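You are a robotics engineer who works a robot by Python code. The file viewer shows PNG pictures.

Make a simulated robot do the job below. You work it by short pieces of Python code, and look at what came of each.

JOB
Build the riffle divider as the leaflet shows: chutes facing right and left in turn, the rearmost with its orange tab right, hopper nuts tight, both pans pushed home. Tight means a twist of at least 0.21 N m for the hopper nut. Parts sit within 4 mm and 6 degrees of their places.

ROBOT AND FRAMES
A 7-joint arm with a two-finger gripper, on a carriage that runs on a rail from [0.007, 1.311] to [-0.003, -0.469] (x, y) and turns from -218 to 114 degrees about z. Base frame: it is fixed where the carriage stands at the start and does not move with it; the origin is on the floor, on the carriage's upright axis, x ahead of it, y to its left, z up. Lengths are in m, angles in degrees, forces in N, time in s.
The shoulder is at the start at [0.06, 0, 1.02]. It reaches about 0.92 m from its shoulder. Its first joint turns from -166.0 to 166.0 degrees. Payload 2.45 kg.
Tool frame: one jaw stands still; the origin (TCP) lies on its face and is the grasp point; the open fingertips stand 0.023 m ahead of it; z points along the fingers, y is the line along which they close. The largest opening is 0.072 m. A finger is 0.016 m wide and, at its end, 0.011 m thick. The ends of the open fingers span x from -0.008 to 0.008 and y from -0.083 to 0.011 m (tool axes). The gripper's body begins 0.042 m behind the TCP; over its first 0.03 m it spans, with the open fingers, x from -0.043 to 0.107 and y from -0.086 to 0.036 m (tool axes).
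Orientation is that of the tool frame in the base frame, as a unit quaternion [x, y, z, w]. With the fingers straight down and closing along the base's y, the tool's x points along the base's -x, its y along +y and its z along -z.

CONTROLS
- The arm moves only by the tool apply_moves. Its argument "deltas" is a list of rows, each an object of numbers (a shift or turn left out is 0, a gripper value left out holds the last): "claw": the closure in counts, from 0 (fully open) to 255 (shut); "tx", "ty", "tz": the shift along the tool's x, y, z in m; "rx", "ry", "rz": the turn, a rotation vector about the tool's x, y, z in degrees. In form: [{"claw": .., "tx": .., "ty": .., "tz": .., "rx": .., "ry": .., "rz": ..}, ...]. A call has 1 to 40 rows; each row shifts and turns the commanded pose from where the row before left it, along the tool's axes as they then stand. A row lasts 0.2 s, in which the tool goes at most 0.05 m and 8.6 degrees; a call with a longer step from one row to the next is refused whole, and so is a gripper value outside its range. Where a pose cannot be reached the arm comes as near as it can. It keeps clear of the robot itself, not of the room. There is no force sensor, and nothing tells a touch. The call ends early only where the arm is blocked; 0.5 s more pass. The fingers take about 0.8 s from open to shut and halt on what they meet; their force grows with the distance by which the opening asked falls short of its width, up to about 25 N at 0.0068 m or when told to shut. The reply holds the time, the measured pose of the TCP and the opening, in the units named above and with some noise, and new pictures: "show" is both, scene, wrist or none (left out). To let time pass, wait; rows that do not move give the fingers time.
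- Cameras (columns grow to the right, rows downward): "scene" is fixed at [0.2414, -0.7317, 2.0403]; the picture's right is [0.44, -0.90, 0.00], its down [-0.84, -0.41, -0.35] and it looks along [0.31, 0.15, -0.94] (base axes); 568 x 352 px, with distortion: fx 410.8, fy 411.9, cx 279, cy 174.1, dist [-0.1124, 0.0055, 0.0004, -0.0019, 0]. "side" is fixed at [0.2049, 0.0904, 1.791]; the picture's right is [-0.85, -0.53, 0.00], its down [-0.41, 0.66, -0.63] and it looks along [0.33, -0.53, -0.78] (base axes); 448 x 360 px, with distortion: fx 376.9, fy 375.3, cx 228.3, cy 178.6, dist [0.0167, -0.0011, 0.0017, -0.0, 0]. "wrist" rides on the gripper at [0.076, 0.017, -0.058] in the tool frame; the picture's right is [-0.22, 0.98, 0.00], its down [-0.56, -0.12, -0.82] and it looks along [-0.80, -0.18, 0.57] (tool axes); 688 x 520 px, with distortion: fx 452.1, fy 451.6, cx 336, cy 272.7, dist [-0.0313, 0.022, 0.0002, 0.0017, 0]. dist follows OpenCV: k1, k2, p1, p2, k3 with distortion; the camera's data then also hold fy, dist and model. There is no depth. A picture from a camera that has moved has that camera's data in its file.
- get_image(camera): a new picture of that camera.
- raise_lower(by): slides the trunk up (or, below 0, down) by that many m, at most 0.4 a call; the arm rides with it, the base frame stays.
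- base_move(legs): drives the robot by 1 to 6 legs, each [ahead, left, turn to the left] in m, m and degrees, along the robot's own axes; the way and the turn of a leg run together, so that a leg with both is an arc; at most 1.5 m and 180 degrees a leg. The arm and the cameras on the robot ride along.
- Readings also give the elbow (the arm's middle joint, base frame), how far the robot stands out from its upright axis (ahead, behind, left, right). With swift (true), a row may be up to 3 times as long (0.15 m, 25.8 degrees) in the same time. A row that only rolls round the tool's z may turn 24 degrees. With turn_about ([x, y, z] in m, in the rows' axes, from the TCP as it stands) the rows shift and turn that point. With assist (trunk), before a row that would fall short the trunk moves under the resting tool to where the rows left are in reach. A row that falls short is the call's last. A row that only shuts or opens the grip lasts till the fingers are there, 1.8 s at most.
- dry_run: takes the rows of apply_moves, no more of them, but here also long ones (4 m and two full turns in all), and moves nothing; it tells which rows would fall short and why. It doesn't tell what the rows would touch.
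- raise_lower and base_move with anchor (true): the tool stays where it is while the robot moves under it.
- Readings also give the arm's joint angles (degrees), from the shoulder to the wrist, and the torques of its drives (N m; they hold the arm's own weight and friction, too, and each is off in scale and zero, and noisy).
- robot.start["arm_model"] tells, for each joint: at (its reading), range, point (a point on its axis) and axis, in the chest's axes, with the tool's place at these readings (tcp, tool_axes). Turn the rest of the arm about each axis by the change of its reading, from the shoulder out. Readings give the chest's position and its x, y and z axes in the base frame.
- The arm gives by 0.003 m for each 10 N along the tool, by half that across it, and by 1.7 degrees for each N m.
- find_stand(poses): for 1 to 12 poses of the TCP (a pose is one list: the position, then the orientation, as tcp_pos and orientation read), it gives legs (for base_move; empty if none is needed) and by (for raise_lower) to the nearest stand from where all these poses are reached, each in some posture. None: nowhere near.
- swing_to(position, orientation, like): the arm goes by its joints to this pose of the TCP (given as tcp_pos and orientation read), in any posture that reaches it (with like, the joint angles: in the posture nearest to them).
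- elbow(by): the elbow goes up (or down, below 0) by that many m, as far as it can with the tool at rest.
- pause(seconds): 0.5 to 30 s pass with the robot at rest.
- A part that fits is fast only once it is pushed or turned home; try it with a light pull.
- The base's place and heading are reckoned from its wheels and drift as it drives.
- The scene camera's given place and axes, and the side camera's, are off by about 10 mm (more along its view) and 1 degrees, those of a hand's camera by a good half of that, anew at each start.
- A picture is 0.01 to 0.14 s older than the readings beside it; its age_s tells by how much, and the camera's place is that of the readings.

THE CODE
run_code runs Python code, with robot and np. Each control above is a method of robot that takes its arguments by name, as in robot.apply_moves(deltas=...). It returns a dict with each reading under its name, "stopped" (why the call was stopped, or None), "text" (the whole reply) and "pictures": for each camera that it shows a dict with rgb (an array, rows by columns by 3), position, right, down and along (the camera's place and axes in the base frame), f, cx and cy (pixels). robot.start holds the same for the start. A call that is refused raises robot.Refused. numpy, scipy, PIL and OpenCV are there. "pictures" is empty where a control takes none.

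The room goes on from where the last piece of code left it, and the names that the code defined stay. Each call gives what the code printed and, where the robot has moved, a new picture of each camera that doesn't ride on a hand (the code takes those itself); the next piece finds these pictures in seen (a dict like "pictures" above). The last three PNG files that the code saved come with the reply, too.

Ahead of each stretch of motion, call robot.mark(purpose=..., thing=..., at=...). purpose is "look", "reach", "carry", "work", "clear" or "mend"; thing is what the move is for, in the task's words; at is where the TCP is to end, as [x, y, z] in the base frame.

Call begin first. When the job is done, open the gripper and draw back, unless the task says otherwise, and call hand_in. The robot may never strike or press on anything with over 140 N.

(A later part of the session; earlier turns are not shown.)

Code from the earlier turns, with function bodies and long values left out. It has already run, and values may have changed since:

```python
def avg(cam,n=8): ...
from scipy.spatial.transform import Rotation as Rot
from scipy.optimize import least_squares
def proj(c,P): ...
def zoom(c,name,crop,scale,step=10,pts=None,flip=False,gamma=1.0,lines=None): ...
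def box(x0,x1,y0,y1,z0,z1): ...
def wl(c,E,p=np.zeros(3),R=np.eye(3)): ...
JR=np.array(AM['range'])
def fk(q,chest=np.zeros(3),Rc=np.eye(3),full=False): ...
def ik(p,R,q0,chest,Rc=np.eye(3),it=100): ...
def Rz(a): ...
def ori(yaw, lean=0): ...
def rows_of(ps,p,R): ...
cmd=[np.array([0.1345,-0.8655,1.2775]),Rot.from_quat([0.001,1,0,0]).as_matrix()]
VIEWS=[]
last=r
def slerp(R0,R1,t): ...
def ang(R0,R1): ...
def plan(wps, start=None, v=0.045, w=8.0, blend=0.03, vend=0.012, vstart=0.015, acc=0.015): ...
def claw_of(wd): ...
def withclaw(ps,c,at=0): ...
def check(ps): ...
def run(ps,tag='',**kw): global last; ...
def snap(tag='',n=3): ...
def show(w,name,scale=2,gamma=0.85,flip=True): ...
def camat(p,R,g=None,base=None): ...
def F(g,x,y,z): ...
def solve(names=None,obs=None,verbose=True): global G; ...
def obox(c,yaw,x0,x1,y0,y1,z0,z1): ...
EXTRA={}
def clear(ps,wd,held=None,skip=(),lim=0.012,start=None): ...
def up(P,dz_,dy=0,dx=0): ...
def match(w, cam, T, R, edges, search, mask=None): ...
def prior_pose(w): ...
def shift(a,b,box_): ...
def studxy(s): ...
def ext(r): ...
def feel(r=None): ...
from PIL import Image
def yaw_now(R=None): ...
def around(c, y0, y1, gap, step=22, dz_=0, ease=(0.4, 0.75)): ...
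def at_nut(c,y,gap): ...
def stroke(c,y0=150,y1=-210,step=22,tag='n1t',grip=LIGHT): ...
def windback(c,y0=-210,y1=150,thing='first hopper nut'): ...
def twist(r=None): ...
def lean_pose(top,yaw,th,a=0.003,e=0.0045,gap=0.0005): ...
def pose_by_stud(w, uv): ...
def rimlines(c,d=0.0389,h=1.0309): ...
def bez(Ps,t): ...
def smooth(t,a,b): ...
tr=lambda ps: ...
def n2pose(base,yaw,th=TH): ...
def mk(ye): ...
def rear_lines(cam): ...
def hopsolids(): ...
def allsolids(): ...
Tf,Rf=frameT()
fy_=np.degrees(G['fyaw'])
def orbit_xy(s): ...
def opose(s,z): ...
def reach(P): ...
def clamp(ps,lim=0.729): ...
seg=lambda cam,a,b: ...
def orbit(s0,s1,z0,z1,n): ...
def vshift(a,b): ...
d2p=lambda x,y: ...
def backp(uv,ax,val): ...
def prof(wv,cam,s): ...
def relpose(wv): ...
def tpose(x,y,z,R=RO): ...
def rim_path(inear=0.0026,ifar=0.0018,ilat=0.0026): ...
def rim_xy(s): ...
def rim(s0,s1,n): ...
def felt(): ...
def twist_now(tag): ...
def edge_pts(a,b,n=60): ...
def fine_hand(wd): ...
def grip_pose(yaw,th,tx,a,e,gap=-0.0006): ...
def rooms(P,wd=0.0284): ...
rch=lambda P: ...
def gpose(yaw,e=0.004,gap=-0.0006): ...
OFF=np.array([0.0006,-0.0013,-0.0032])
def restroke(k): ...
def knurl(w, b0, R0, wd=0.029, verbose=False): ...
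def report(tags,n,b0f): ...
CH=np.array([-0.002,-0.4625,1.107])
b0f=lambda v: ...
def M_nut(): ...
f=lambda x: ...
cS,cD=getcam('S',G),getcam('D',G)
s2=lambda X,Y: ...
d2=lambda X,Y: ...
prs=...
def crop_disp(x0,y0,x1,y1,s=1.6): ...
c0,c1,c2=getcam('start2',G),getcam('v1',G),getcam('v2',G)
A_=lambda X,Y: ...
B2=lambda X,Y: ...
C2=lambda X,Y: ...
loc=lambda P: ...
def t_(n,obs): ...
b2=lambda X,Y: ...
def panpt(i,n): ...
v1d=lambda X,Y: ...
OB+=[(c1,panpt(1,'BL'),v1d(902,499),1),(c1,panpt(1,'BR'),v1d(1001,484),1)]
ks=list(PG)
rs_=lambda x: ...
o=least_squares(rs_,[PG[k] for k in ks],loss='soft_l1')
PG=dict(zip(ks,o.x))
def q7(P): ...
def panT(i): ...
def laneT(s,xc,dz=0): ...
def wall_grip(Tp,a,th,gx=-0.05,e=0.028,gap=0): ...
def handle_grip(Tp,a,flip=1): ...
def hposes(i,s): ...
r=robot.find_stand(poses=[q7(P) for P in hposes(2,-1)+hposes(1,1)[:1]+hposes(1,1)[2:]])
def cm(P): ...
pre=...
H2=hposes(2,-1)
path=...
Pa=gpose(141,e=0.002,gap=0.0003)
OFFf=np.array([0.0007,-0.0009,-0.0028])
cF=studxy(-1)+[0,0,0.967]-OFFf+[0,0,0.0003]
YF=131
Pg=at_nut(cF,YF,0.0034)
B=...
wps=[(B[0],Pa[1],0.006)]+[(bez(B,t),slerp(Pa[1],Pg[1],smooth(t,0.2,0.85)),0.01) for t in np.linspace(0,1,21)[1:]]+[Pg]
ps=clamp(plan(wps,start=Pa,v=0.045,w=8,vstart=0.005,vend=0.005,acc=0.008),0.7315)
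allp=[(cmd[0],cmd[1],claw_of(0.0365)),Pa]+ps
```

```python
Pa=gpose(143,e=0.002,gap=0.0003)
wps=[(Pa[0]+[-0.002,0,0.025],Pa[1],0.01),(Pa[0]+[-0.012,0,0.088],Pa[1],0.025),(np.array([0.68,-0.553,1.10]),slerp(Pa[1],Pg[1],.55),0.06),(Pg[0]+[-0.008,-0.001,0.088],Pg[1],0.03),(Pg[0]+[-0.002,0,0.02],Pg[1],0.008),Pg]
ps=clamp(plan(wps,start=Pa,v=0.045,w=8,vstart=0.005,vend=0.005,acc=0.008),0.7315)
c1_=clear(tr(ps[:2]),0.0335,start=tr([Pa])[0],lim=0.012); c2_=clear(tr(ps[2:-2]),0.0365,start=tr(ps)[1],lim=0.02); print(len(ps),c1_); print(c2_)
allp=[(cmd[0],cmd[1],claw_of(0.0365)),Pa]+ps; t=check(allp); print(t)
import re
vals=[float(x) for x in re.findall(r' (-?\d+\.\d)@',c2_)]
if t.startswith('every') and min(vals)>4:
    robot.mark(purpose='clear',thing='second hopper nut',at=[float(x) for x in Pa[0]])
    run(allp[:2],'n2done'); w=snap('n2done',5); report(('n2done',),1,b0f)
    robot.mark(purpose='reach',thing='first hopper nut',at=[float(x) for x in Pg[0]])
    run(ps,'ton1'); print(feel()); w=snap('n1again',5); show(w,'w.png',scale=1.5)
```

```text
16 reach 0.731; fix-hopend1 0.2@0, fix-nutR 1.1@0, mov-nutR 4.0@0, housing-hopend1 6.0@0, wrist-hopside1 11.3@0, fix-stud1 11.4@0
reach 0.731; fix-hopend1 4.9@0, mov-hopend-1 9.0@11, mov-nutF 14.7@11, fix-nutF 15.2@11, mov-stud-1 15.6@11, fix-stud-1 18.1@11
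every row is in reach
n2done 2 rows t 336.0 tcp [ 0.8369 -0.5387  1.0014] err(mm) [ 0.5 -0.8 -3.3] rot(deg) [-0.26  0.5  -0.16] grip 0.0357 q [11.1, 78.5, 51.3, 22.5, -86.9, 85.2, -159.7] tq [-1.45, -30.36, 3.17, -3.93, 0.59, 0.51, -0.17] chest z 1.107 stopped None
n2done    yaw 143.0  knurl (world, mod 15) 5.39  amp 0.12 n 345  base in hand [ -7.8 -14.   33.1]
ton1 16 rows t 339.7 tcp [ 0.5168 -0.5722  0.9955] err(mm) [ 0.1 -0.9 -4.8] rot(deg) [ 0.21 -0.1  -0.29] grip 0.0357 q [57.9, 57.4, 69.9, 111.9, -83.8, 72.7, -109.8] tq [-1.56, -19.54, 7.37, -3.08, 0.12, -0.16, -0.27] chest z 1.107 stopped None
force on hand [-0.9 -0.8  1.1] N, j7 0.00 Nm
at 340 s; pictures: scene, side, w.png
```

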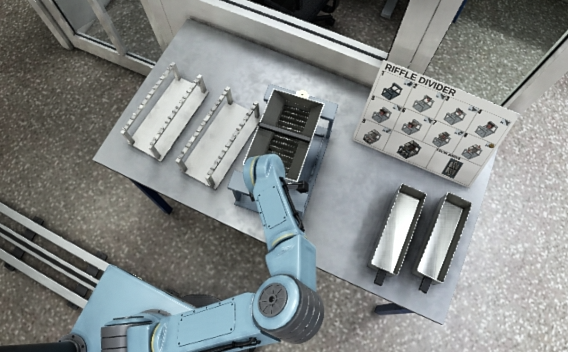

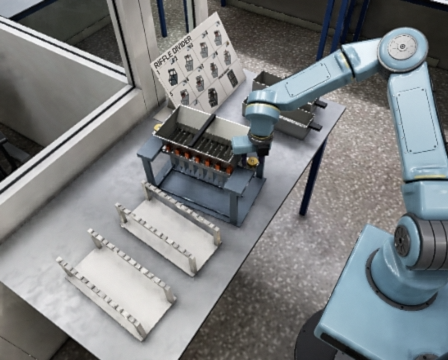

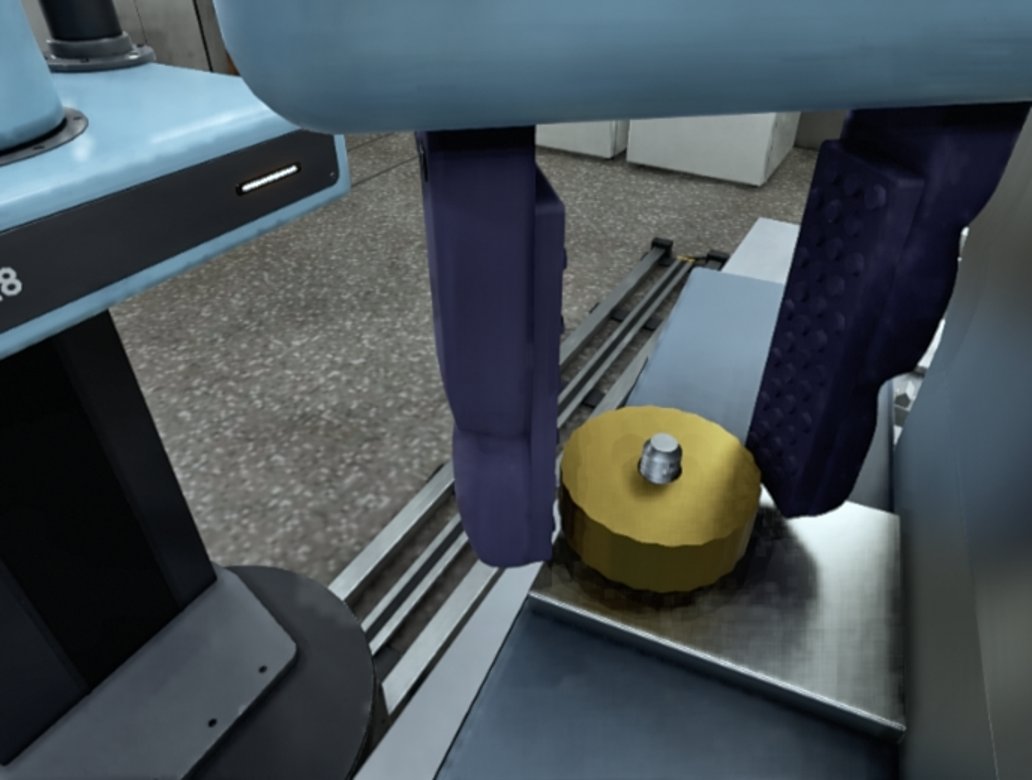

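```python
b1f=lambda v:np.array([0,-0.0144 if v['grip']<0.032 else -0.0180,0.0293])
report(('n1again',),1,b1f)
g=at_nut(cF,YF,0.0003)
robot.mark(purpose='work',thing='first hopper nut',at=[float(x) for x in at_nut(cF,YF-21,0.0003)[0]])
r0=ext(last); run([g,(g[0],g[1],255)],'n1re'); r1=ext(last); print(feel()); base7=(r0[1][6]+r1[1][6]-0.03)/3
w=snap('n1re',5); report(('n1re',),1,b1f); yw=YF; Ms=[]
for k in range(3):
    yw-=7; run([at_nut(cF,yw,0.0003)],'n1re'); Fh,d=ext(last); Ms.append(d[6]-base7+0.0144*((Fh-r0[0])@cmd[1][:,0])); print('   ',feel(),'twist %.2f'%Ms[-1])
    w=snap('n1re',5); report(('n1re',),1,b1f)
    if len(Ms)>1 and np.mean(Ms[-2:])>0.37: break
```

```text
n1again   yaw 131.0  knurl (world, mod 15) 11.09  amp 0.12 n 304  base in hand [  0.4 -17.8  28.8]
n1re 2 rows t 340.7 tcp [ 0.5183 -0.5687  0.9958] err(mm) [-0.7  0.6 -4.5] rot(deg) [0.26 0.01 0.33] grip 0.0284 q [57.4, 57.5, 69.8, 111.6, -83.7, 72.8, -110.2] tq [-1.21, -19.78, 7.14, -3.08, 0.24, 0.25, -0.25] chest z 1.107 stopped None
force on hand [ 0.7 -0.1  0. ] N, j7 0.02 Nm
n1re      yaw 131.0  knurl (world, mod 15) 10.23  amp 0.14 n 219  base in hand [  0.6 -14.6  29.1]
n1re 1 rows t 341.5 tcp [ 0.5183 -0.5672  0.9953] err(mm) [ 0.4  0.7 -5. ] rot(deg) [ 0.3  -0.16  0.72] grip 0.0284 q [57.6, 57.7, 70.2, 112.0, -84.2, 72.9, -103.1] tq [0.74, -19.89, 6.54, -2.36, 0.35, 0.63, 0.03] chest z 1.106 stopped None
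    force on hand [ 3.7  1.9 -0.6] N, j7 0.30 Nm twist 0.31
n1re      yaw 124.0  knurl (world, mod 15) 5.43  amp 0.14 n 198  base in hand [  1.1 -14.4  28.7]
n1re 1 rows t 342.0 tcp [ 0.5174 -0.566   0.9954] err(mm) [ 0.4  0.3 -4.9] rot(deg) [ 0.33 -0.34  0.74] grip 0.0284 q [57.4, 57.3, 69.8, 112.3, -83.7, 72.2, -95.7] tq [0.29, -19.77, 6.26, -2.45, 0.39, 0.55, 0.13] chest z 1.106 stopped None
    force on hand [3.4 1.4 0.1] N, j7 0.40 Nm twist 0.40
n1re      yaw 117.0  knurl (world, mod 15) 13.99  amp 0.13 n 214  base in hand [  1.1 -14.4  28.7]
n1re 1 rows t 342.5 tcp [ 0.5156 -0.5629  0.9958] err(mm) [-0.6  1.8 -4.5] rot(deg) [ 0.24 -0.45  0.78] grip 0.0288 q [57.3, 56.8, 69.5, 112.7, -83.2, 71.4, -88.4] tq [1.15, -21.01, 5.76, -2.52, 0.45, 1.11, 0.01] chest z 1.106 stopped None
    force on hand [ 6.   3.3 -2.9] N, j7 0.28 Nm twist 0.26
n1re      yaw 110.0  knurl (world, mod 15) 9.63  amp 0.13 n 245  base in hand [  1.5 -14.7  28.7]
at 342 s; pictures: scene, side
```

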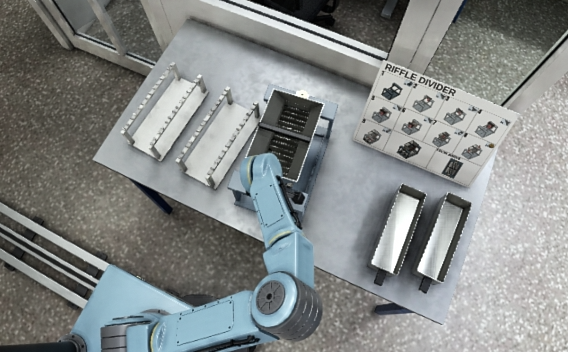

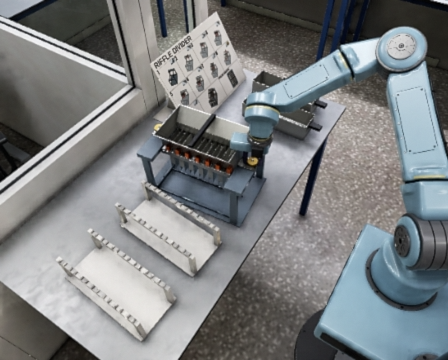

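```python
EXTRA.pop('pans',None)
def setpan(i,Tp=None,a=None):
    if Tp is None: Tp,a=panT(i)
    c=[Tp[0],Tp[1],0]; L,W=PG['L'],PG['W']+.002
    EXTRA['pan%d'%i]=obox(c,a,-L/2,L/2,-W/2,W/2,Tp[2],Tp[2]+PG['H']+.001); EXTRA['hdl%d'%i]=obox(c,a,-L/2-PG['hl'],-L/2,-PG['hw']/2,PG['hw']/2,Tp[2]+PG['hz']-PG['ht'],Tp[2]+PG['hz'])
setpan(1); setpan(2)
EXTRA['plate']=obox(Tf,fy_,-.176,.176,-.11,.11,.78,.788); EXTRA['stop']=obox(Tf,fy_,.136,.146,-.094,.094,.788,.80)
for n,(a,b) in dict(gC=(-.0016,.0016),gR=(-.094,-.0908),gL=(.0908,.094)).items(): EXTRA[n]=obox(Tf,fy_,-.1355,.136,a,b,.788,.796)
EXTRA['chutes']=obox(Tf,fy_,-.112,.112,-.05,.05,.8717,.96)
def hg(Tp,a,back=0.003,gap=0.0,side=0.0):
    z=Rz(a)@[1,0,0]; y=np.array([0,0,-1.]); R=np.c_[np.cross(y,z),y,z]; tip=Tp+Rz(a)@np.array([-PG['L']/2-back,side,PG['hz']-PG['ht']-gap]); return tip-z*.023,R
OFF=np.array([0.0005,-0.0005,-0.004])
Pre=cm(hg(*panT(2),back=PG['hl']+0.010,gap=0.004))
P1=at_nut(cF,yw,0.0034); P2=up(P1,0.022)
B=[P2[0],P2[0]+[-0.03,-0.02,0.03],[0.42,-0.72,1.04],[0.35,-1.02,0.92],Pre[0]+[-0.07,0.003,0.01],Pre[0]]
wps=[(P2[0],P2[1],0.006)]+[(bez(B,t),slerp(P1[1],Pre[1],smooth(t,0.05,0.9)),0.02) for t in np.linspace(0,1,25)[1:]]
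ps=plan(wps,start=P1,v=0.045,w=8,vstart=0.008,vend=0.008,acc=0.008)
print(len(ps),clear(tr(ps[2:]),0.0365,start=tr(ps)[1],lim=0.04))
allp=[(cmd[0],cmd[1],claw_of(0.0365)),P1]+withclaw(ps,claw_of(0.022),8); print(check(allp))
q=np.array(last['joint angles'],float)
for e in ps[::2]+[ps[-1]]:
    q,err=ik(e[0],e[1],q,CH); print(np.round(q),round(err,4),np.round(e[0],3),np.round(fk(q,CH,full=True)[2][3],2))
```

```text
19 reach 0.704; fix-hdl2 10.8@16, mov-stud-1 15.6@0, mov-hopend-1 16.4@0, mov-nutF 20.9@0, mov-hdl2 24.5@16, fix-nutF 27.1@0, fix-table 27.6@16, housing-table 30.7@16
would fall short: row 17, 18, 19, 21 (row 17: joint 2, 7 at its end (1 is at the shoulder); short by 0.032 m and 5.0 degrees; another posture of the arm reaches the last pose; with assist the robot looks for a place from which the rows are in reach)
[ 58.  55.  71. 112. -82.  73. -89.] 0.0 [ 0.513 -0.566  1.01 ] [ 0.27 -0.73  1.33]
[ 64.  53.  73. 114. -80.  73. -93.] 0.0 [ 0.496 -0.587  1.032] [ 0.24 -0.74  1.34]
[ 79.  53.  77. 121. -84.  61. -90.] 0.0 [ 0.465 -0.652  1.029] [ 0.16 -0.78  1.34]
[ 94.  60.  77. 124. -92.  46. -88.] 0.0 [ 0.437 -0.733  1.009] [ 0.07 -0.82  1.3 ]
[105.  71.  76. 121. -97.  32. -92.] 0.0 [ 0.416 -0.813  0.982] [-0.01 -0.84  1.23]
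[ 113.   85.   76.  111.  -86.   23. -114.] 0.0 [ 0.401 -0.89   0.949] [-0.06 -0.85  1.13]
[ 115.  109.   89.   96.  -71.   32. -150.] 0.0 [ 0.394 -0.966  0.911] [-0.07 -0.83  0.98]
[ 107.  118.  107.   75.  -63.   45. -172.] 0.0669 [ 0.403 -1.035  0.866] [-0.02 -0.82  0.93]
[  95.  118.  125.   61.  -70.   55. -172.] 0.1501 [ 0.433 -1.069  0.834] [ 0.06 -0.83  0.94]
[  89.  118.  132.   55.  -73.   57. -172.] 0.1656 [ 0.457 -1.075  0.826] [ 0.09 -0.83  0.94]
[  89.  118.  132.   55.  -73.   57. -172.] 0.1656 [ 0.457 -1.075  0.826] [ 0.09 -0.83  0.94]
at 342 s; pictures: scene, side
```

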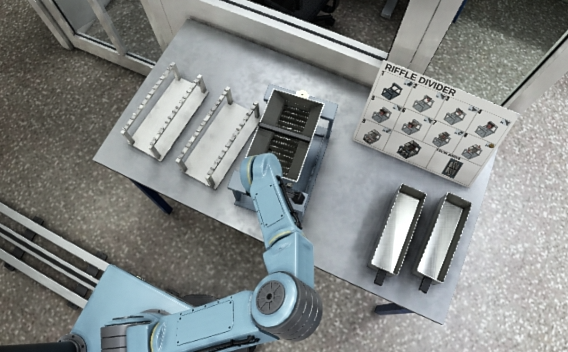

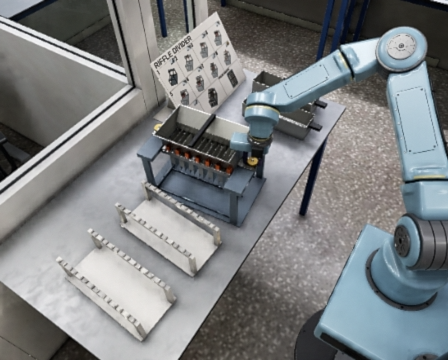

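```python
rng=np.random.default_rng(0)
def sols(P,ch=None,n=250):
    ch=CH if ch is None else ch; out=[]
    for _ in range(n):
        q0=rng.uniform(JR[:,0],JR[:,1]); q0[1]=rng.uniform(0,118); q,e=ik(P[0],P[1],q0,ch,it=60)
        if e<1e-4 and q[1]>0: out.append(np.r_[q,fk(q,ch,full=True)[2][3]])
    return np.array(out)
def summary(S):
    for sg in (1,-1):
        A=S[np.sign(S[:,5])==sg]
        if not len(A): continue
        A=A[np.argsort(A[:,2])]; 
        for r in A[np.linspace(0,len(A)-1,min(7,len(A))).astype(int)]: print('  ',np.round(r[:7]),np.round(r[7:],2))
        print()
for nm,P in (('pre2',hg(*panT(2),back=.054)),('grip2',hg(*panT(2))),('start right',hg(*laneT(-1,-0.305,.01)))):
    print(nm,round(rch(P),3)); summary(sols(P,n=120))
```

```text
pre2 0.702
   [ 48. 117. -94.  46. 164. 115. 127.] [ 0.27 -0.76  0.93]
   [ 51. 103. -57.  46. 125. 116. 109.] [ 0.28 -0.79  0.99]
   [ 57.  97. -36.  46. 107. 109. 103.] [ 0.26 -0.81  1.02]
   [ 77.  94.  19.  46.  66.  79. 105.] [ 0.16 -0.85  1.04]
   [ 87. 100.  48.  46.  41.  63. 115.] [ 0.11 -0.85  1.01]
   [ 89. 104.  60.  46.  27.  57. 121.] [ 0.09 -0.85  0.99]
   [ 93. 113.  84.  46.  -5.  51. 137.] [ 0.08 -0.84  0.94]

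   [  48.  116.  -91.   46.   57. -115.   22.] [ 0.28 -0.76  0.93]
   [  50.  105.  -63.   46.   29. -117.    9.] [ 0.28 -0.78  0.98]
   [  52.  102.  -53.   46.   17. -115.    3.] [ 0.27 -0.79  1.  ]
   [  60.   96.  -27.   46.  -14. -105.  -12.] [ 0.24 -0.82  1.03]
   [ 66.  93. -10.  46. -34. -96. -21.] [ 0.21 -0.83  1.05]
   [ 82.  96.  32.  46. -85. -71. -32.] [ 0.13 -0.86  1.03]
   [  93.  115.   88.   46. -164.  -51.  -13.] [ 0.08 -0.83  0.94]

grip2 0.721
   [ 51. 109. -72.  34. 147. 102. 122.] [ 0.27 -0.78  0.96]
   [ 53. 104. -52.  34. 128. 100. 117.] [ 0.27 -0.79  0.98]
   [ 61.  99. -18.  34.  99.  91. 111.] [ 0.24 -0.81  1.01]
   [ 72.  99.  23.  34.  65.  74. 113.] [ 0.19 -0.83  1.01]
   [ 73.  99.  25.  34.  63.  73. 114.] [ 0.19 -0.83  1.01]
   [ 76. 102.  40.  34.  49.  67. 118.] [ 0.17 -0.84  1.  ]
   [ 82. 117. 101.  34. -24.  55. 143.] [ 0.15 -0.82  0.93]

   [  50.  116. -100.   34.   55.  -99.   14.] [ 0.26 -0.77  0.93]
   [  51.  108.  -69.   34.   27. -102.    5.] [ 0.27 -0.78  0.97]
   [ 62.  98. -14.  34. -32. -89. -16.] [ 0.23 -0.82  1.01]
   [ 67.  98.   5.  34. -53. -82. -22.] [ 0.21 -0.83  1.01]
   [ 73. 100.  27.  34. -79. -72. -26.] [ 0.19 -0.84  1.  ]
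   [ 77. 102.  40.  34. -95. -67. -26.] [ 0.17 -0.84  1.  ]
   [  82.  115.   93.   34. -164.  -55.  -11.] [ 0.15 -0.82  0.94]

start right 0.327
   [ 64.  92. -19. 141.  14. 164. -34.] [ 0.22 -0.83  1.06]
   [ 64.  92. -19. 141.  14. 164. -34.] [ 0.22 -0.83  1.06]
   [ 68.  91. -17. 141.  27. 149. -20.] [ 0.2  -0.84  1.07]
   [ 77.  89. -11. 141.  41. 128.  -5.] [ 0.14 -0.86  1.08]
   [ 84.  88.  -6. 141.  48. 115.   3.] [ 0.1  -0.87  1.09]
   [109.  89.  12. 141.  61.  75.  24.] [-0.07 -0.85  1.08]
   [159. 115.  40. 141. -20.  13. 140.] [-0.26 -0.62  0.91]

   [  64.   92.  -19.  141.  -18. -164.  -65.] [ 0.22 -0.83  1.06]
   [  64.   92.  -19.  141.  -18. -164.  -65.] [ 0.22 -0.83  1.06]
   [  69.   90.  -16.  141.  -34. -146.  -81.] [ 0.19 -0.84  1.07]
   [  96.   87.    3.  141.  -67.  -94. -109.] [ 0.01 -0.87  1.09]
   [ 111.   89.   14.  141.  -78.  -72. -115.] [-0.08 -0.84  1.07]
   [ 155.  112.   39.  141. -164.  -12.  -64.] [-0.26 -0.64  0.93]
   [ 155.  112.   39.  141. -164.  -12.  -64.] [-0.26 -0.64  0.93]
at 342 s; pictures: none, as the robot has not moved
```

```python
qs,_=ik(P2[0],P2[1],np.array(last['joint angles'],float),CH)
Pe=(Pre[0]+[-0.025,0,0.004],Pre[1]); qe,e_=ik(Pe[0],Pe[1],np.array([82,94,32,52,-85,-71,-32.]),CH); print(np.round(qs),np.round(qe),e_)
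def jpath(qs,qe,lag,n=30):
    out=[]
    for t in np.linspace(0,1,n+1)[1:]:
        u=np.array([t**g if g>=1 else 1-(1-t)**(1/g) for g in lag]); p_,R_=fk(qs+(qe-qs)*u,CH); out.append((p_,R_))
    return out
for lag in ([1]*7,[.6,1.5,1,1.6,1,1,1],[.7,1.3,1,1.3,1,1.1,1]):
    J=jpath(qs,qe,lag); print(lag,clear(tr(J),0.0365,start=tr([P2])[0],lim=0.04)); print([np.round(e[0],2).tolist() for e in J[2::3]], round(sum(ang(a[1],b[1]) for a,b in zip(J[:-1],J[1:]))))
```

```text
[ 59.  54.  72. 112. -81.  74. -91.] [ 85.  95.  32.  51. -85. -72. -34.] 4.3091500700919755e-07
[1, 1, 1, 1, 1, 1, 1] reach 0.695; mov-hopside-1 -16.4@3, fix-hdl2 -2.8@27, fix-pan2 -1.8@24, fix-hopside-1 -1.7@3, mov-tabk12 -1.3@2, housing-hopside-1 -0.9@4, mov-hopend-1 -0.8@0, fix-hopend-1 -0.7@3
[[0.57, -0.62, 1.0], [0.61, -0.68, 0.98], [0.63, -0.75, 0.96], [0.64, -0.82, 0.94], [0.64, -0.89, 0.93], [0.61, -0.96, 0.91], [0.58, -1.01, 0.89], [0.54, -1.04, 0.87], [0.49, -1.07, 0.85], [0.43, -1.07, 0.83]] 100
[0.6, 1.5, 1, 1.6, 1, 1, 1] reach 0.695; mov-hopside-1 -15.5@3, fix-bar-1 -4.5@5, fix-post-1-1 -2.1@5, mov-hopend-1 -0.8@2, mov-tabk12 0.7@3, housing-hopend-1 6.6@4, fix-hdl2 6.7@27, housing-hopside-1 6.8@4
[[0.54, -0.61, 1.0], [0.57, -0.67, 0.99], [0.59, -0.73, 0.97], [0.6, -0.8, 0.96], [0.59, -0.87, 0.95], [0.58, -0.94, 0.93], [0.55, -1.0, 0.91], [0.51, -1.04, 0.89], [0.47, -1.07, 0.86], [0.43, -1.07, 0.83]] 100
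[0.7, 1.3, 1, 1.3, 1, 1.1, 1] reach 0.695; mov-hopside-1 -15.7@2, fix-bar-1 -5.5@5, fix-post-1-1 -2.7@4, mov-hopend-1 -0.8@0, mov-tabk12 1.7@3, fix-hdl2 2.9@27, housing-hopside-1 4.8@4, housing-hopend-1 4.9@4
[[0.54, -0.62, 1.0], [0.57, -0.68, 0.98], [0.59, -0.75, 0.96], [0.6, -0.82, 0.95], [0.6, -0.89, 0.93], [0.58, -0.96, 0.92], [0.55, -1.02, 0.9], [0.51, -1.06, 0.88], [0.47, -1.08, 0.86], [0.43, -1.07, 0.83]] 104
at 342 s; pictures: none, as the robot has not moved
```

```python
def steer(qs,qe,B,n=30,a=0.0,b=1.0):
    out=[]; Q=[]; q=qs.copy()
    for t in np.linspace(0,1,n+1)[1:]:
        u=np.clip((t-a)/(b-a),0,1); u=0.5*u+0.5*u*u*(3-2*u); q[[2,4,5,6]]=(qs+(qe-qs)*u)[[2,4,5,6]]; pd=bez(B,t)
        def f(x): qq=q.copy(); qq[[0,1,3]]=x; return fk(qq,CH)[0]-pd
        q[[0,1,3]]=least_squares(f,q[[0,1,3]]).x; out.append(fk(q,CH)); Q.append(q.copy())
    return out,np.array(Q)
B=[P2[0],P2[0]+[-0.03,-0.03,0.04],[0.45,-0.74,1.04],[0.40,-0.98,0.93],Pe[0]+[-0.03,0.004,0.02],Pe[0]]
J,Q=steer(qs,qe,B)
print(clear(tr(J),0.0365,start=tr([P2])[0],lim=0.04)); print(round(sum(ang(a[1],b[1]) for a,b in zip(J[:-1],J[1:]))))
for e,q in list(zip(J,Q))[2::3]: print(np.round(q),np.round(e[0],2),np.round(e[1][:,2],2),np.round(fk(q,CH,full=True)[2][3],2))
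ps=plan([(P2[0],P2[1],0.006)]+[e+(0.01,) for e in J]+[Pre],start=P1,v=0.045,w=8,vstart=0.008,vend=0.008,acc=0.008)
allp=[(cmd[0],cmd[1],claw_of(0.0365)),P1]+withclaw(ps,claw_of(0.022),8); print(len(allp),check(allp))
tail=[cm(hg(*panT(2))),cm(up(hg(*panT(2)),0.09,dx=-0.03)),cm(up(hg(*laneT(-1,-0.32,0.09)),0,dx=0)),cm(hg(*laneT(-1,-0.305,0.01))),cm(hg(*laneT(-1,0.002)))]
tail[2]=(tail[2][0]+[0.02,-0.15,0],tail[2][1]); print(check(allp+tail))
```

```text
reach 0.695; mov-hopend-1 7.5@0, mov-stud-1 16.9@0, mov-nutF 17.6@0, fix-nutF 18.8@0, fix-stud-1 21.1@0, mov-hopside-1 28.7@3, mov-hopside1 31.5@0, housing-hopend-1 31.6@0
115
[ 63.  47.  69. 117. -81.  65. -87.] [ 0.5  -0.59  1.04] [ 0.1  -0.08 -0.99] [ 0.23 -0.72  1.37]
[ 69.  42.  66. 122. -81.  52. -82.] [ 0.48 -0.64  1.04] [ 0.21 -0.11 -0.97] [ 0.19 -0.72  1.4 ]
[ 78.  42.  61. 123. -82.  36. -76.] [ 0.46 -0.7   1.02] [ 0.34 -0.08 -0.94] [ 0.15 -0.73  1.4 ]
[ 87.  47.  57. 121. -82.  19. -69.] [ 0.45 -0.77  1.  ] [ 0.51 -0.03 -0.86] [ 0.11 -0.77  1.37]
[ 94.  55.  52. 116. -83.   1. -62.] [ 0.43 -0.85  0.97] [ 0.7  -0.01 -0.72] [ 0.07 -0.81  1.32]
[ 97.  65.  47. 107. -83. -17. -55.] [ 0.42 -0.92  0.94] [ 0.85 -0.05 -0.52] [ 0.04 -0.84  1.26]
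[ 97.  74.  42.  94. -84. -34. -49.] [ 0.42 -0.98  0.9 ] [ 0.94 -0.11 -0.32] [ 0.04 -0.86  1.19]
[ 94.  82.  38.  80. -84. -50. -43.] [ 0.41 -1.03  0.87] [ 0.98 -0.13 -0.16] [ 0.05 -0.87  1.13]
[ 90.  89.  34.  64. -84. -63. -38.] [ 0.42 -1.06  0.85] [ 0.99 -0.1  -0.05] [ 0.08 -0.87  1.08]
[ 85.  95.  32.  51. -85. -72. -34.] [ 0.43 -1.07  0.83] [ 1.   -0.04 -0.  ] [ 0.11 -0.86  1.04]
23 every row is in reach
every row is in reach
at 342 s; pictures: scene, side
```

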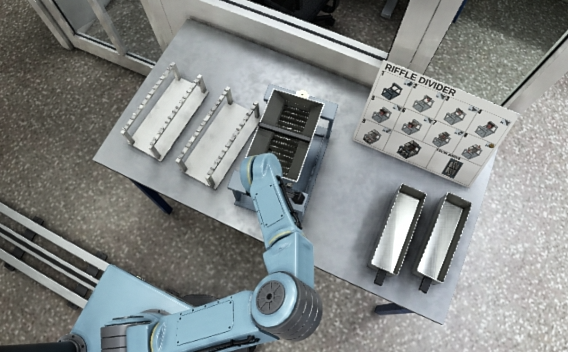

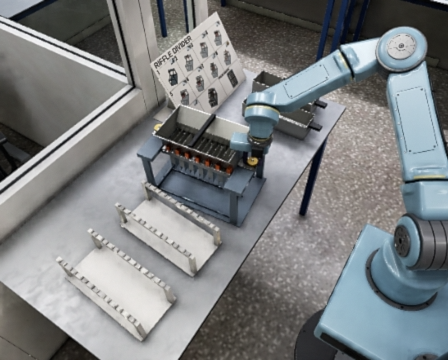

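```python
robot.mark(purpose='clear',thing='first hopper nut',at=[float(x) for x in P1[0]])
run(allp[:2],'n1done'); print(feel()); w=snap('n1done',4); report(('n1done',),1,b1f)
robot.mark(purpose='reach',thing='first pan',at=[float(x) for x in hg(*panT(2))[0]])
run(allp[2:],'topan2'); print(feel())
w=snap('pre_p2',6); zoom(w,'w.png',(0,0,688,520),1.5,step=0,gamma=.75)
```

```text
n1done 2 rows t 343.4 tcp [ 0.5128 -0.5662  0.9957] err(mm) [-0.5 -0.4 -4.6] rot(deg) [0.07 0.09 0.11] grip 0.0369 q [57.5, 56.6, 69.3, 112.9, -83.1, 71.6, -88.2] tq [-1.11, -19.64, 7.4, -2.82, 0.12, -0.17, -0.28] chest z 1.106 stopped None
force on hand [-0.3 -0.8  0.8] N, j7 -0.01 Nm
n1done    yaw 110.0  knurl (world, mod 15) 10.33  amp 0.12 n 373  base in hand [ -0.3 -18.9  28.5]
topan2 21 rows t 348.7 tcp [ 0.4579 -1.0753  0.8196] err(mm) [ 0.7 -0.7 -6. ] rot(deg) [ 0.28 -0.18  0.05] grip 0.0217 q [87.7, 102.4, 53.5, 45.9, -112.8, -60.5, -30.0] tq [-0.56, -27.91, 6.38, -1.46, 0.85, -0.42, -0.35] chest z 1.103 stopped None
force on hand [-0.1  0.7 -2.2] N, j7 -0.34 Nm
at 349 s; pictures: scene, side, w.png
```

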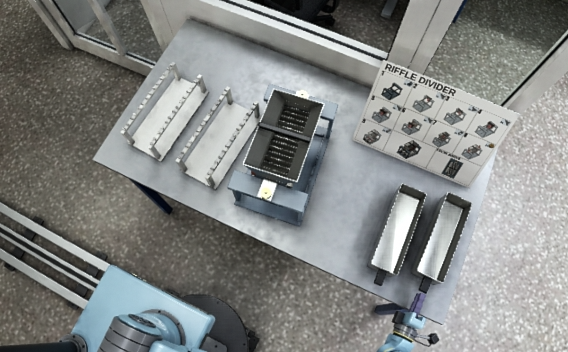

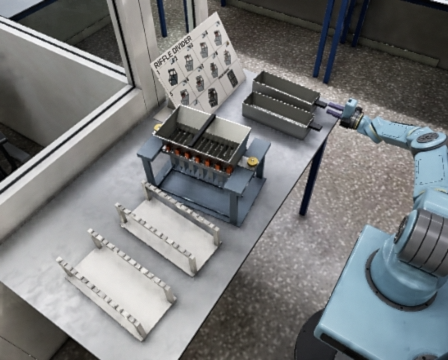

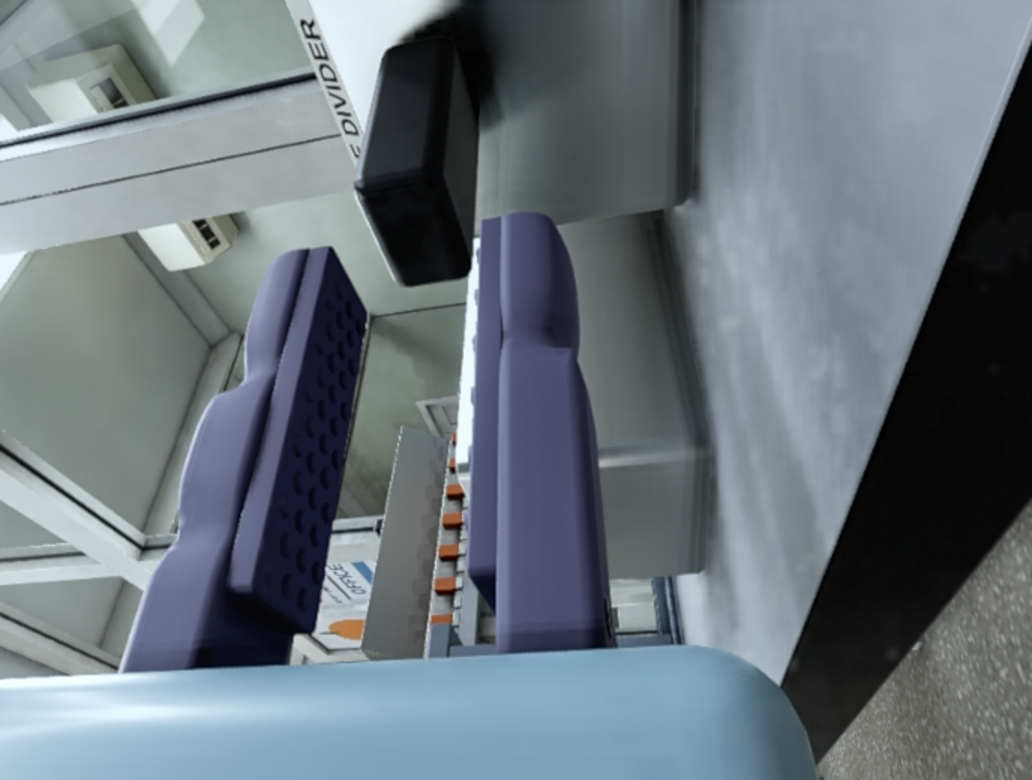

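```python
def pan_lines(Tp,a,R=None):
    R=Rz(a) if R is None else R; L,W,H=PG['L'],PG['W'],PG['H']
    E=np.r_[box(-L/2,L/2,-W/2,W/2,0,H),box(-L/2-PG['hl'],-L/2,-PG['hw']/2,PG['hw']/2,PG['hz']-PG['ht'],PG['hz'])]
    return E@R.T+Tp
def upright(name): Image.open(name).rotate(-90,expand=True).save(name)
p,R=prior_pose(w); p=0.5*(w['meas'][0]+cmd[0]+OFF); R=w['meas'][1]; cam=camat(p,R); print(p-cmd[0])
tl=[proj(cam,np.array([[0.445,y,0.7804] for y in np.linspace(-1.12,-0.9,20)]))]
zoom(w,'a.png',(190,0,520,220),4,step=20,gamma=.55,lines=wl(cam,pan_lines(*panT(2)))+tl)
zoom(w,'b.png',(220,10,340,200),6,step=10,gamma=.4)
```

```text
[ 0.0006 -0.0006 -0.005 ]
at 349 s; pictures: a.png, b.png
```

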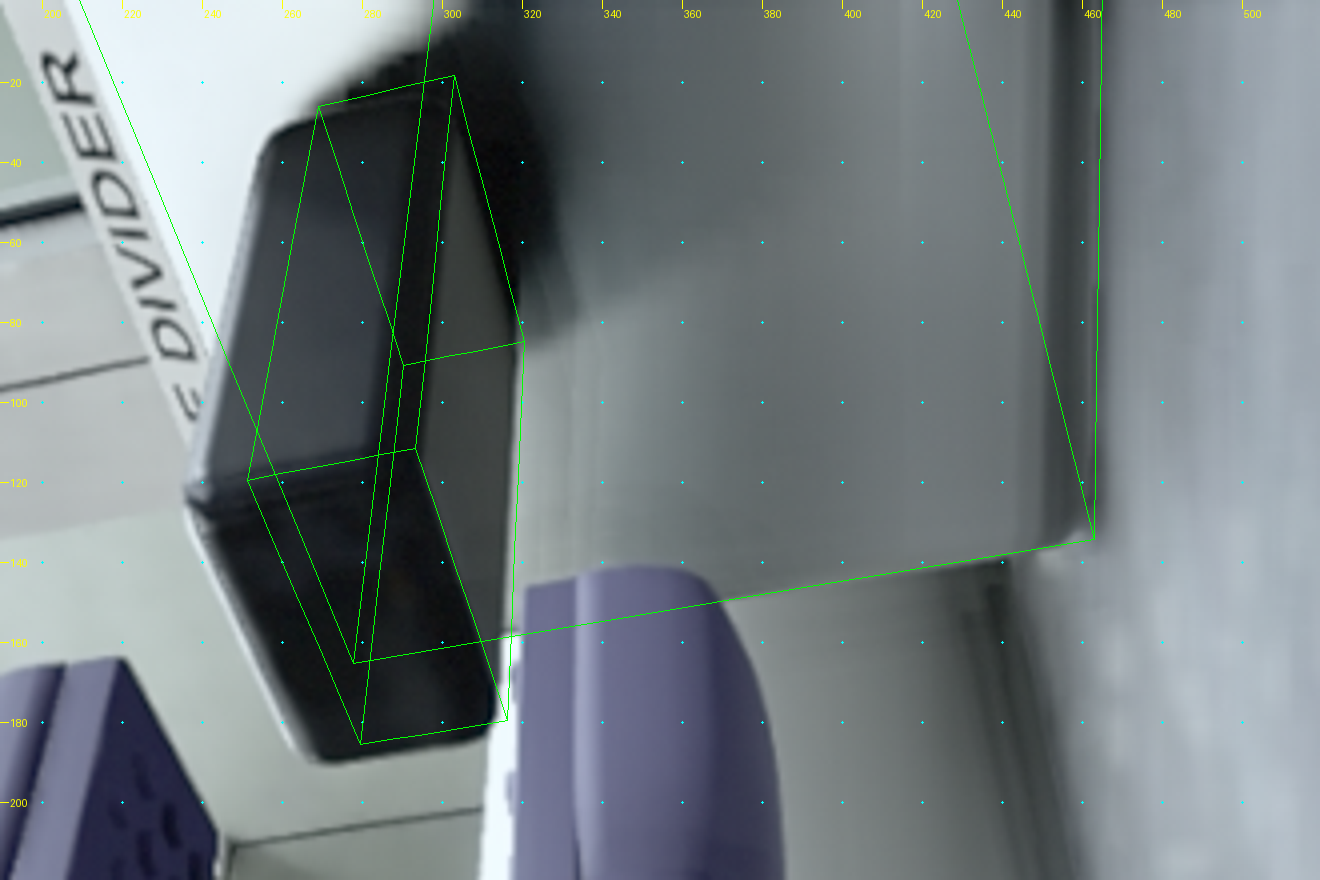

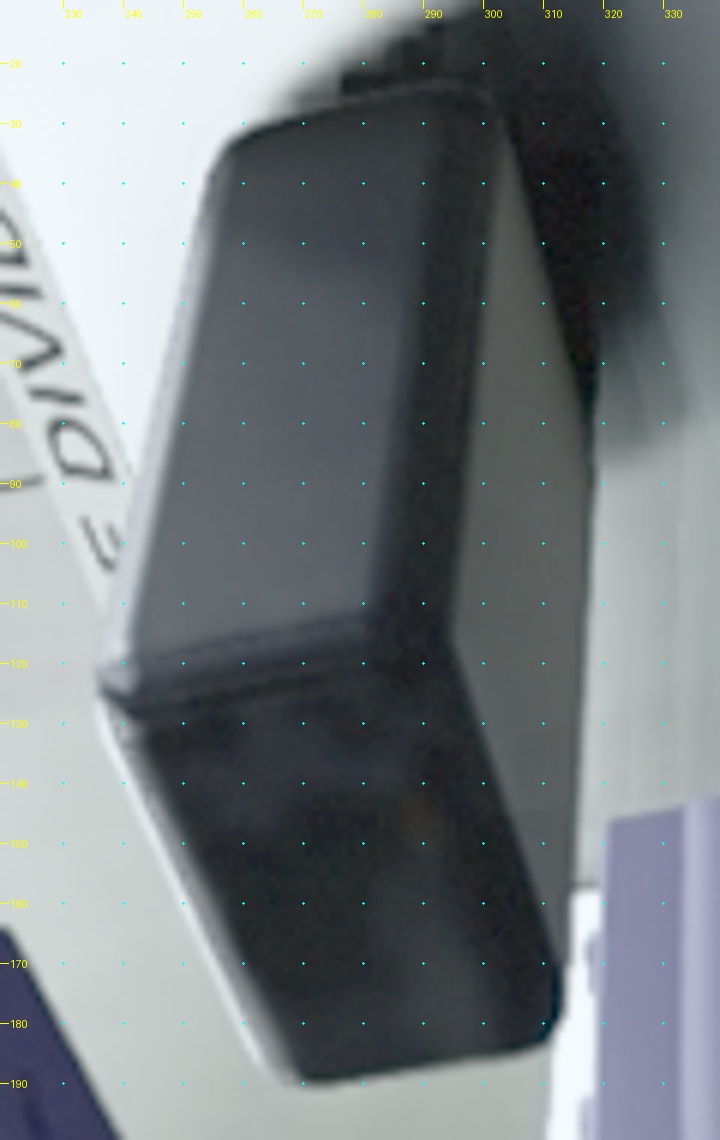

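```python
PG['hz']+=0.0038; PG['ht']=0.014; PG['hl']=0.045; PG['hw']=0.022; setpan(1); setpan(2)
OFF=np.array([0.0006,-0.0006,-0.005])
T2,a2=panT(2); T2=T2+[0,0.0006,0]
Pa=cm(hg(T2,a2,back=0.040,gap=0.0025)); Pb=cm(hg(T2,a2,back=0.0035,gap=0.0022)); Pg=cm(hg(T2,a2,back=0.003,gap=-0.0006))
ps=plan([Pa+(0.005,),Pb],v=0.02,vstart=0.008,vend=0.005,acc=0.006)+[Pg,Pg+(255,)]
print(clear(tr(ps),0.0217,start=(cmd[0]+OFF,cmd[1]),lim=0.012)); print(check(ps))
run(ps,'gripP2'); print(feel(),np.round(ext(last)[1],2)); Dg=ext(last)[1].copy()
w=snap('grip_p2',5); zoom(w,'a.png',(0,0,688,520),1.5,step=0,gamma=.75); upright('a.png')
Pl=up(Pg,0.05,dx=-0.012)
robot.mark(purpose='carry',thing='first pan',at=[float(x) for x in hg(*laneT(-1,0.002))[0]])
if 0.010<last['grip_width']<0.016:
    run(plan([Pl],v=0.02,vstart=0.005,vend=0.008,acc=0.005),'liftP2'); print(feel(),np.round(ext(last)[1]-Dg,2))
    w=snap('lift_p2',5); zoom(w,'b.png',(0,0,688,520),1.5,step=0,gamma=.75); upright('b.png')
    dA=avg('side',10); zoom(dA,'d.png',(230,50,370,150),8,step=10)
```

```text
reach 0.722; fix-hdl2 -0.6@5, fix-pan2 3.0@5, mov-pan2 3.0@5, mov-hdl2 4.4@0, wrist-table 6.6@4, cam-table 7.3@2
every row is in reach
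gripP2 7 rows t 350.7 tcp [ 0.5095 -1.0763  0.8255] err(mm) [ 1.2 -0.3 -5.7] rot(deg) [ 0.11 -0.   -0.01] grip 0.0146 q [79.1, 103.8, 53.2, 34.7, -111.4, -61.7, -24.8] tq [-0.82, -29.82, 5.46, -2.23, 1.11, -0.38, -0.33] chest z 1.103 stopped None
force on hand [-0.7  1.  -3.4] N, j7 -0.32 Nm [ 0.38 -2.73  1.55 -0.16  0.53  0.05 -0.32]
liftP2 5 rows t 352.2 tcp [ 0.4967 -1.0755  0.8747] err(mm) [ 0.4  0.5 -6.5] rot(deg) [ 0.23 -0.12 -0.01] grip 0.0143 q [85.3, 95.9, 53.1, 49.9, -109.7, -55.1, -30.6] tq [-1.82, -29.14, 7.51, -2.75, 1.09, -0.99, -0.28] chest z 1.098 stopped None
force on hand [-1.7  1.1 -3.6] N, j7 -0.27 Nm [-1.    1.04  0.45 -0.71  0.07 -0.5   0.05]
at 352 s; pictures: scene, side, a.png, b.png, d.png
```

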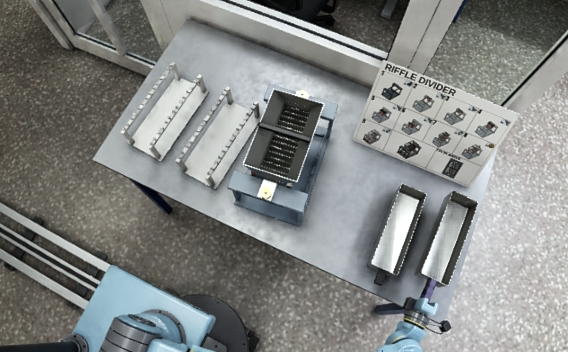

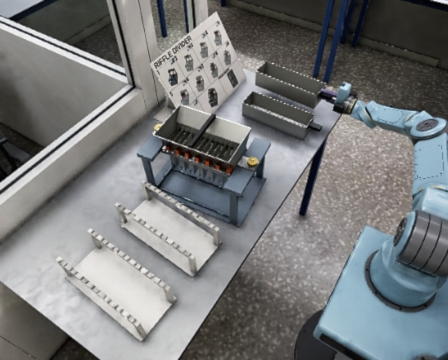

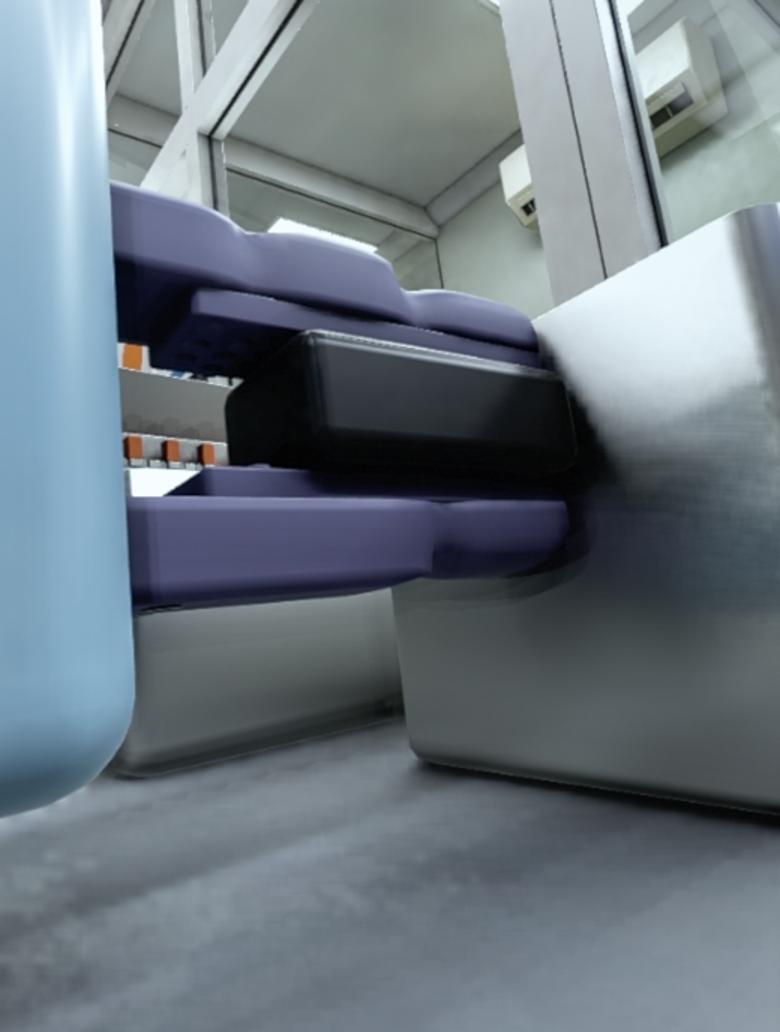

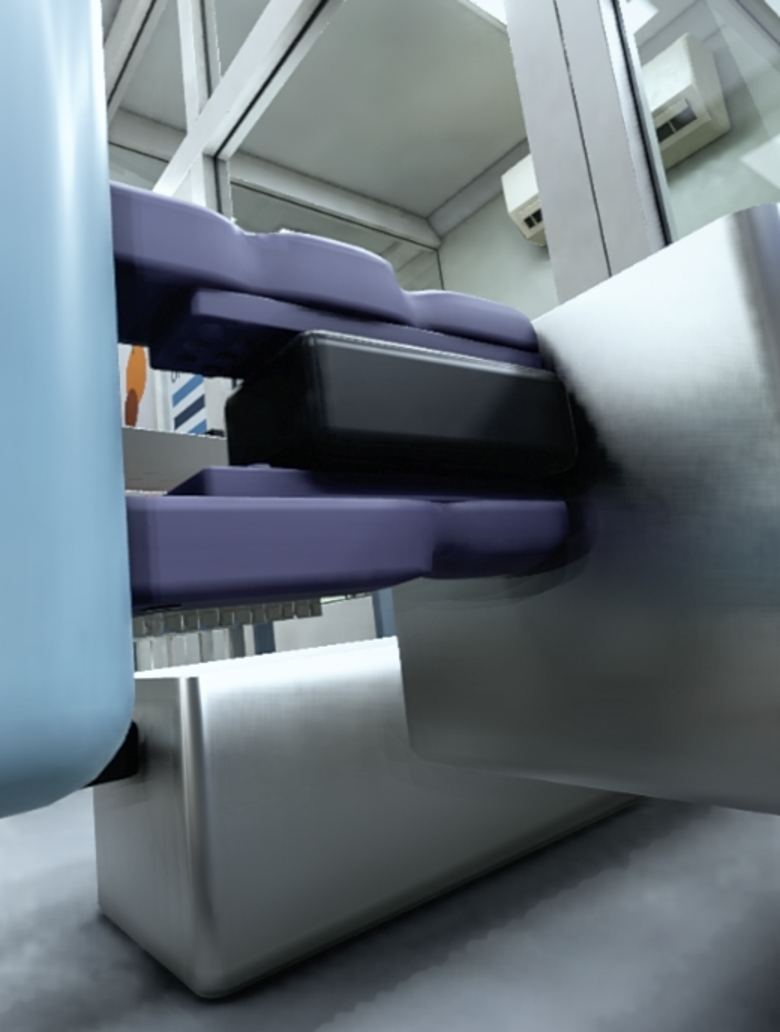

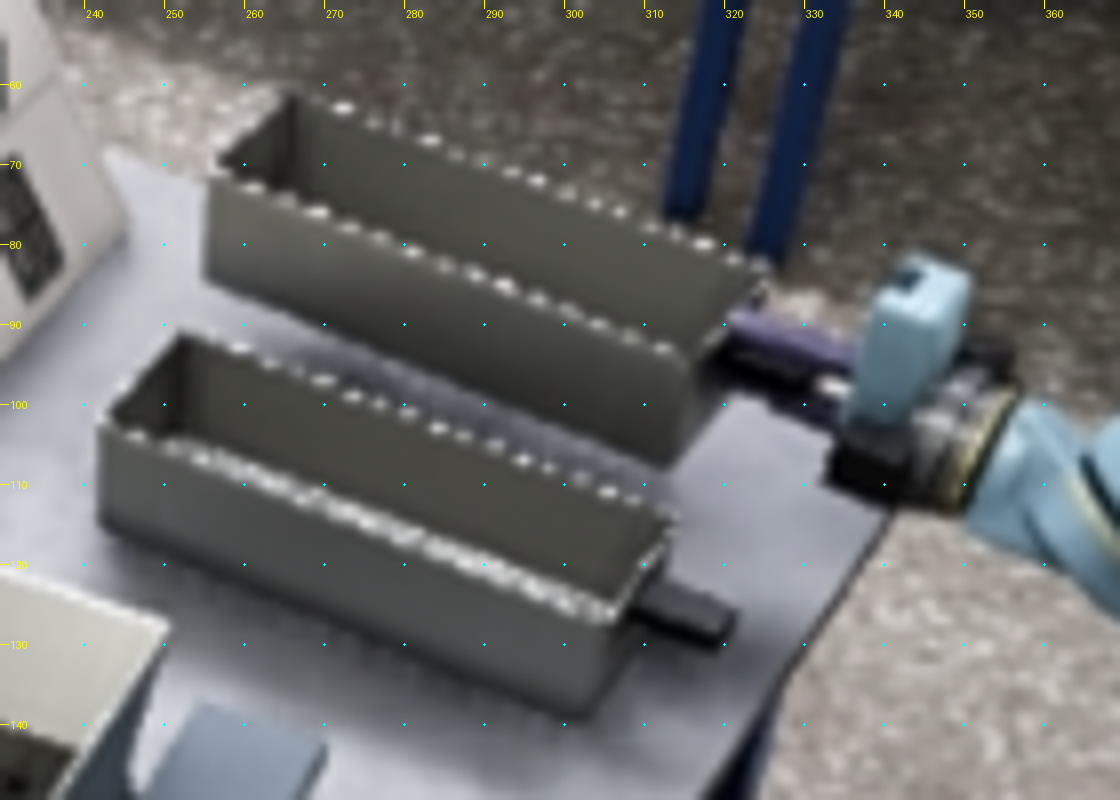

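```python
sB=avg('scene',12); dB=avg('side',12)
def pan_edges(which):
    L,W,H=PG['L']/2,PG['W']/2,PG['H']; m=.008; E=[]
    rimE={'L':((-L+m,W,H),(L-m,W,H)),'R':((-L+m,-W,H),(L-m,-W,H)),'B':((L,-W+m,H),(L,W-m,H)),'F':((-L,-W+m,H),(-L,W-m,H)),
          'Lb':((-L+m,W,.001),(L-m,W,.001)),'Rb':((-L+m,-W,.001),(L-m,-W,.001)),'BLv':((L,W,.008),(L,W,H-.008))}
    for k,kind,n in which: E.append(rimE[k]+(kind,n))
    return E
def fitpan(Tp,Rp,views,sp=0.003,sr=1.5,verbose=True):
    x=np.zeros(6); sg=np.r_[np.broadcast_to(sp,3),np.radians(np.broadcast_to(sr,3))]
    ps_=lambda x:(Tp+Rp@x[:3],Rp@Rot.from_rotvec(x[3:]).as_matrix())
    for se in (3,2,1.5):
        Ms=[(c,match(v,c,*ps_(x),pan_edges(wh_),se,mk_)) for v,c,wh_,mk_ in views]
        def e(x):
            T_,R_=ps_(x); return np.concatenate([((proj(c,np.array([m[0] for m in M])@R_.T+T_)-np.array([m[1] for m in M]))*np.array([m[2] for m in M])).sum(1) for c,M in Ms if len(M)])
        o=least_squares(lambda x:np.r_[np.sign(e(x))*np.sqrt(np.log1p((e(x)/.4)**2))*.7,x/sg],x,x_scale=sg); x=o.x
    sd=np.sqrt(np.diag(np.linalg.inv(o.jac.T@o.jac)))
    if verbose: print('n',[len(M) for c,M in Ms],'med %.2f'%np.median(abs(e(x))),'shift mm',np.round(x[:3]*1000,1),'sd',np.round(sd[:3]*1000,1),'turn deg',np.round(np.degrees(x[3:]),2),'sd',np.round(np.degrees(sd[3:]),2))
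    return ps_(x)
Tl=T2+[-0.012,0,0.05]
zoom(sB,'s.png',(360,175,490,310),7.5,step=0,lines=wl(cS,pan_lines(Tl,a2))+wl(cS,pan_lines(*panT(1))))
zoom(dB,'d.png',(230,50,370,150),8,step=0,lines=wl(cD,pan_lines(Tl,a2))+wl(cD,pan_lines(*panT(1))))
wg=[v for v in VIEWS if v['tag']=='grip_p2'][-1]; wl_=[v for v in VIEWS if v['tag']=='lift_p2'][-1]
print('in hand, grip -> lift (px):',[np.round(shift(wg,wl_,bx),2) for bx in [(210,290,260,330),(130,10,200,70),(225,130,260,160)]])
```

```text
in hand, grip -> lift (px): [array([ 0.3 , -0.18], dtype=float32), array([0.3 , 0.24], dtype=float32), array([ 0.98, -0.96], dtype=float32)]
at 352 s; pictures: s.png, d.png
```

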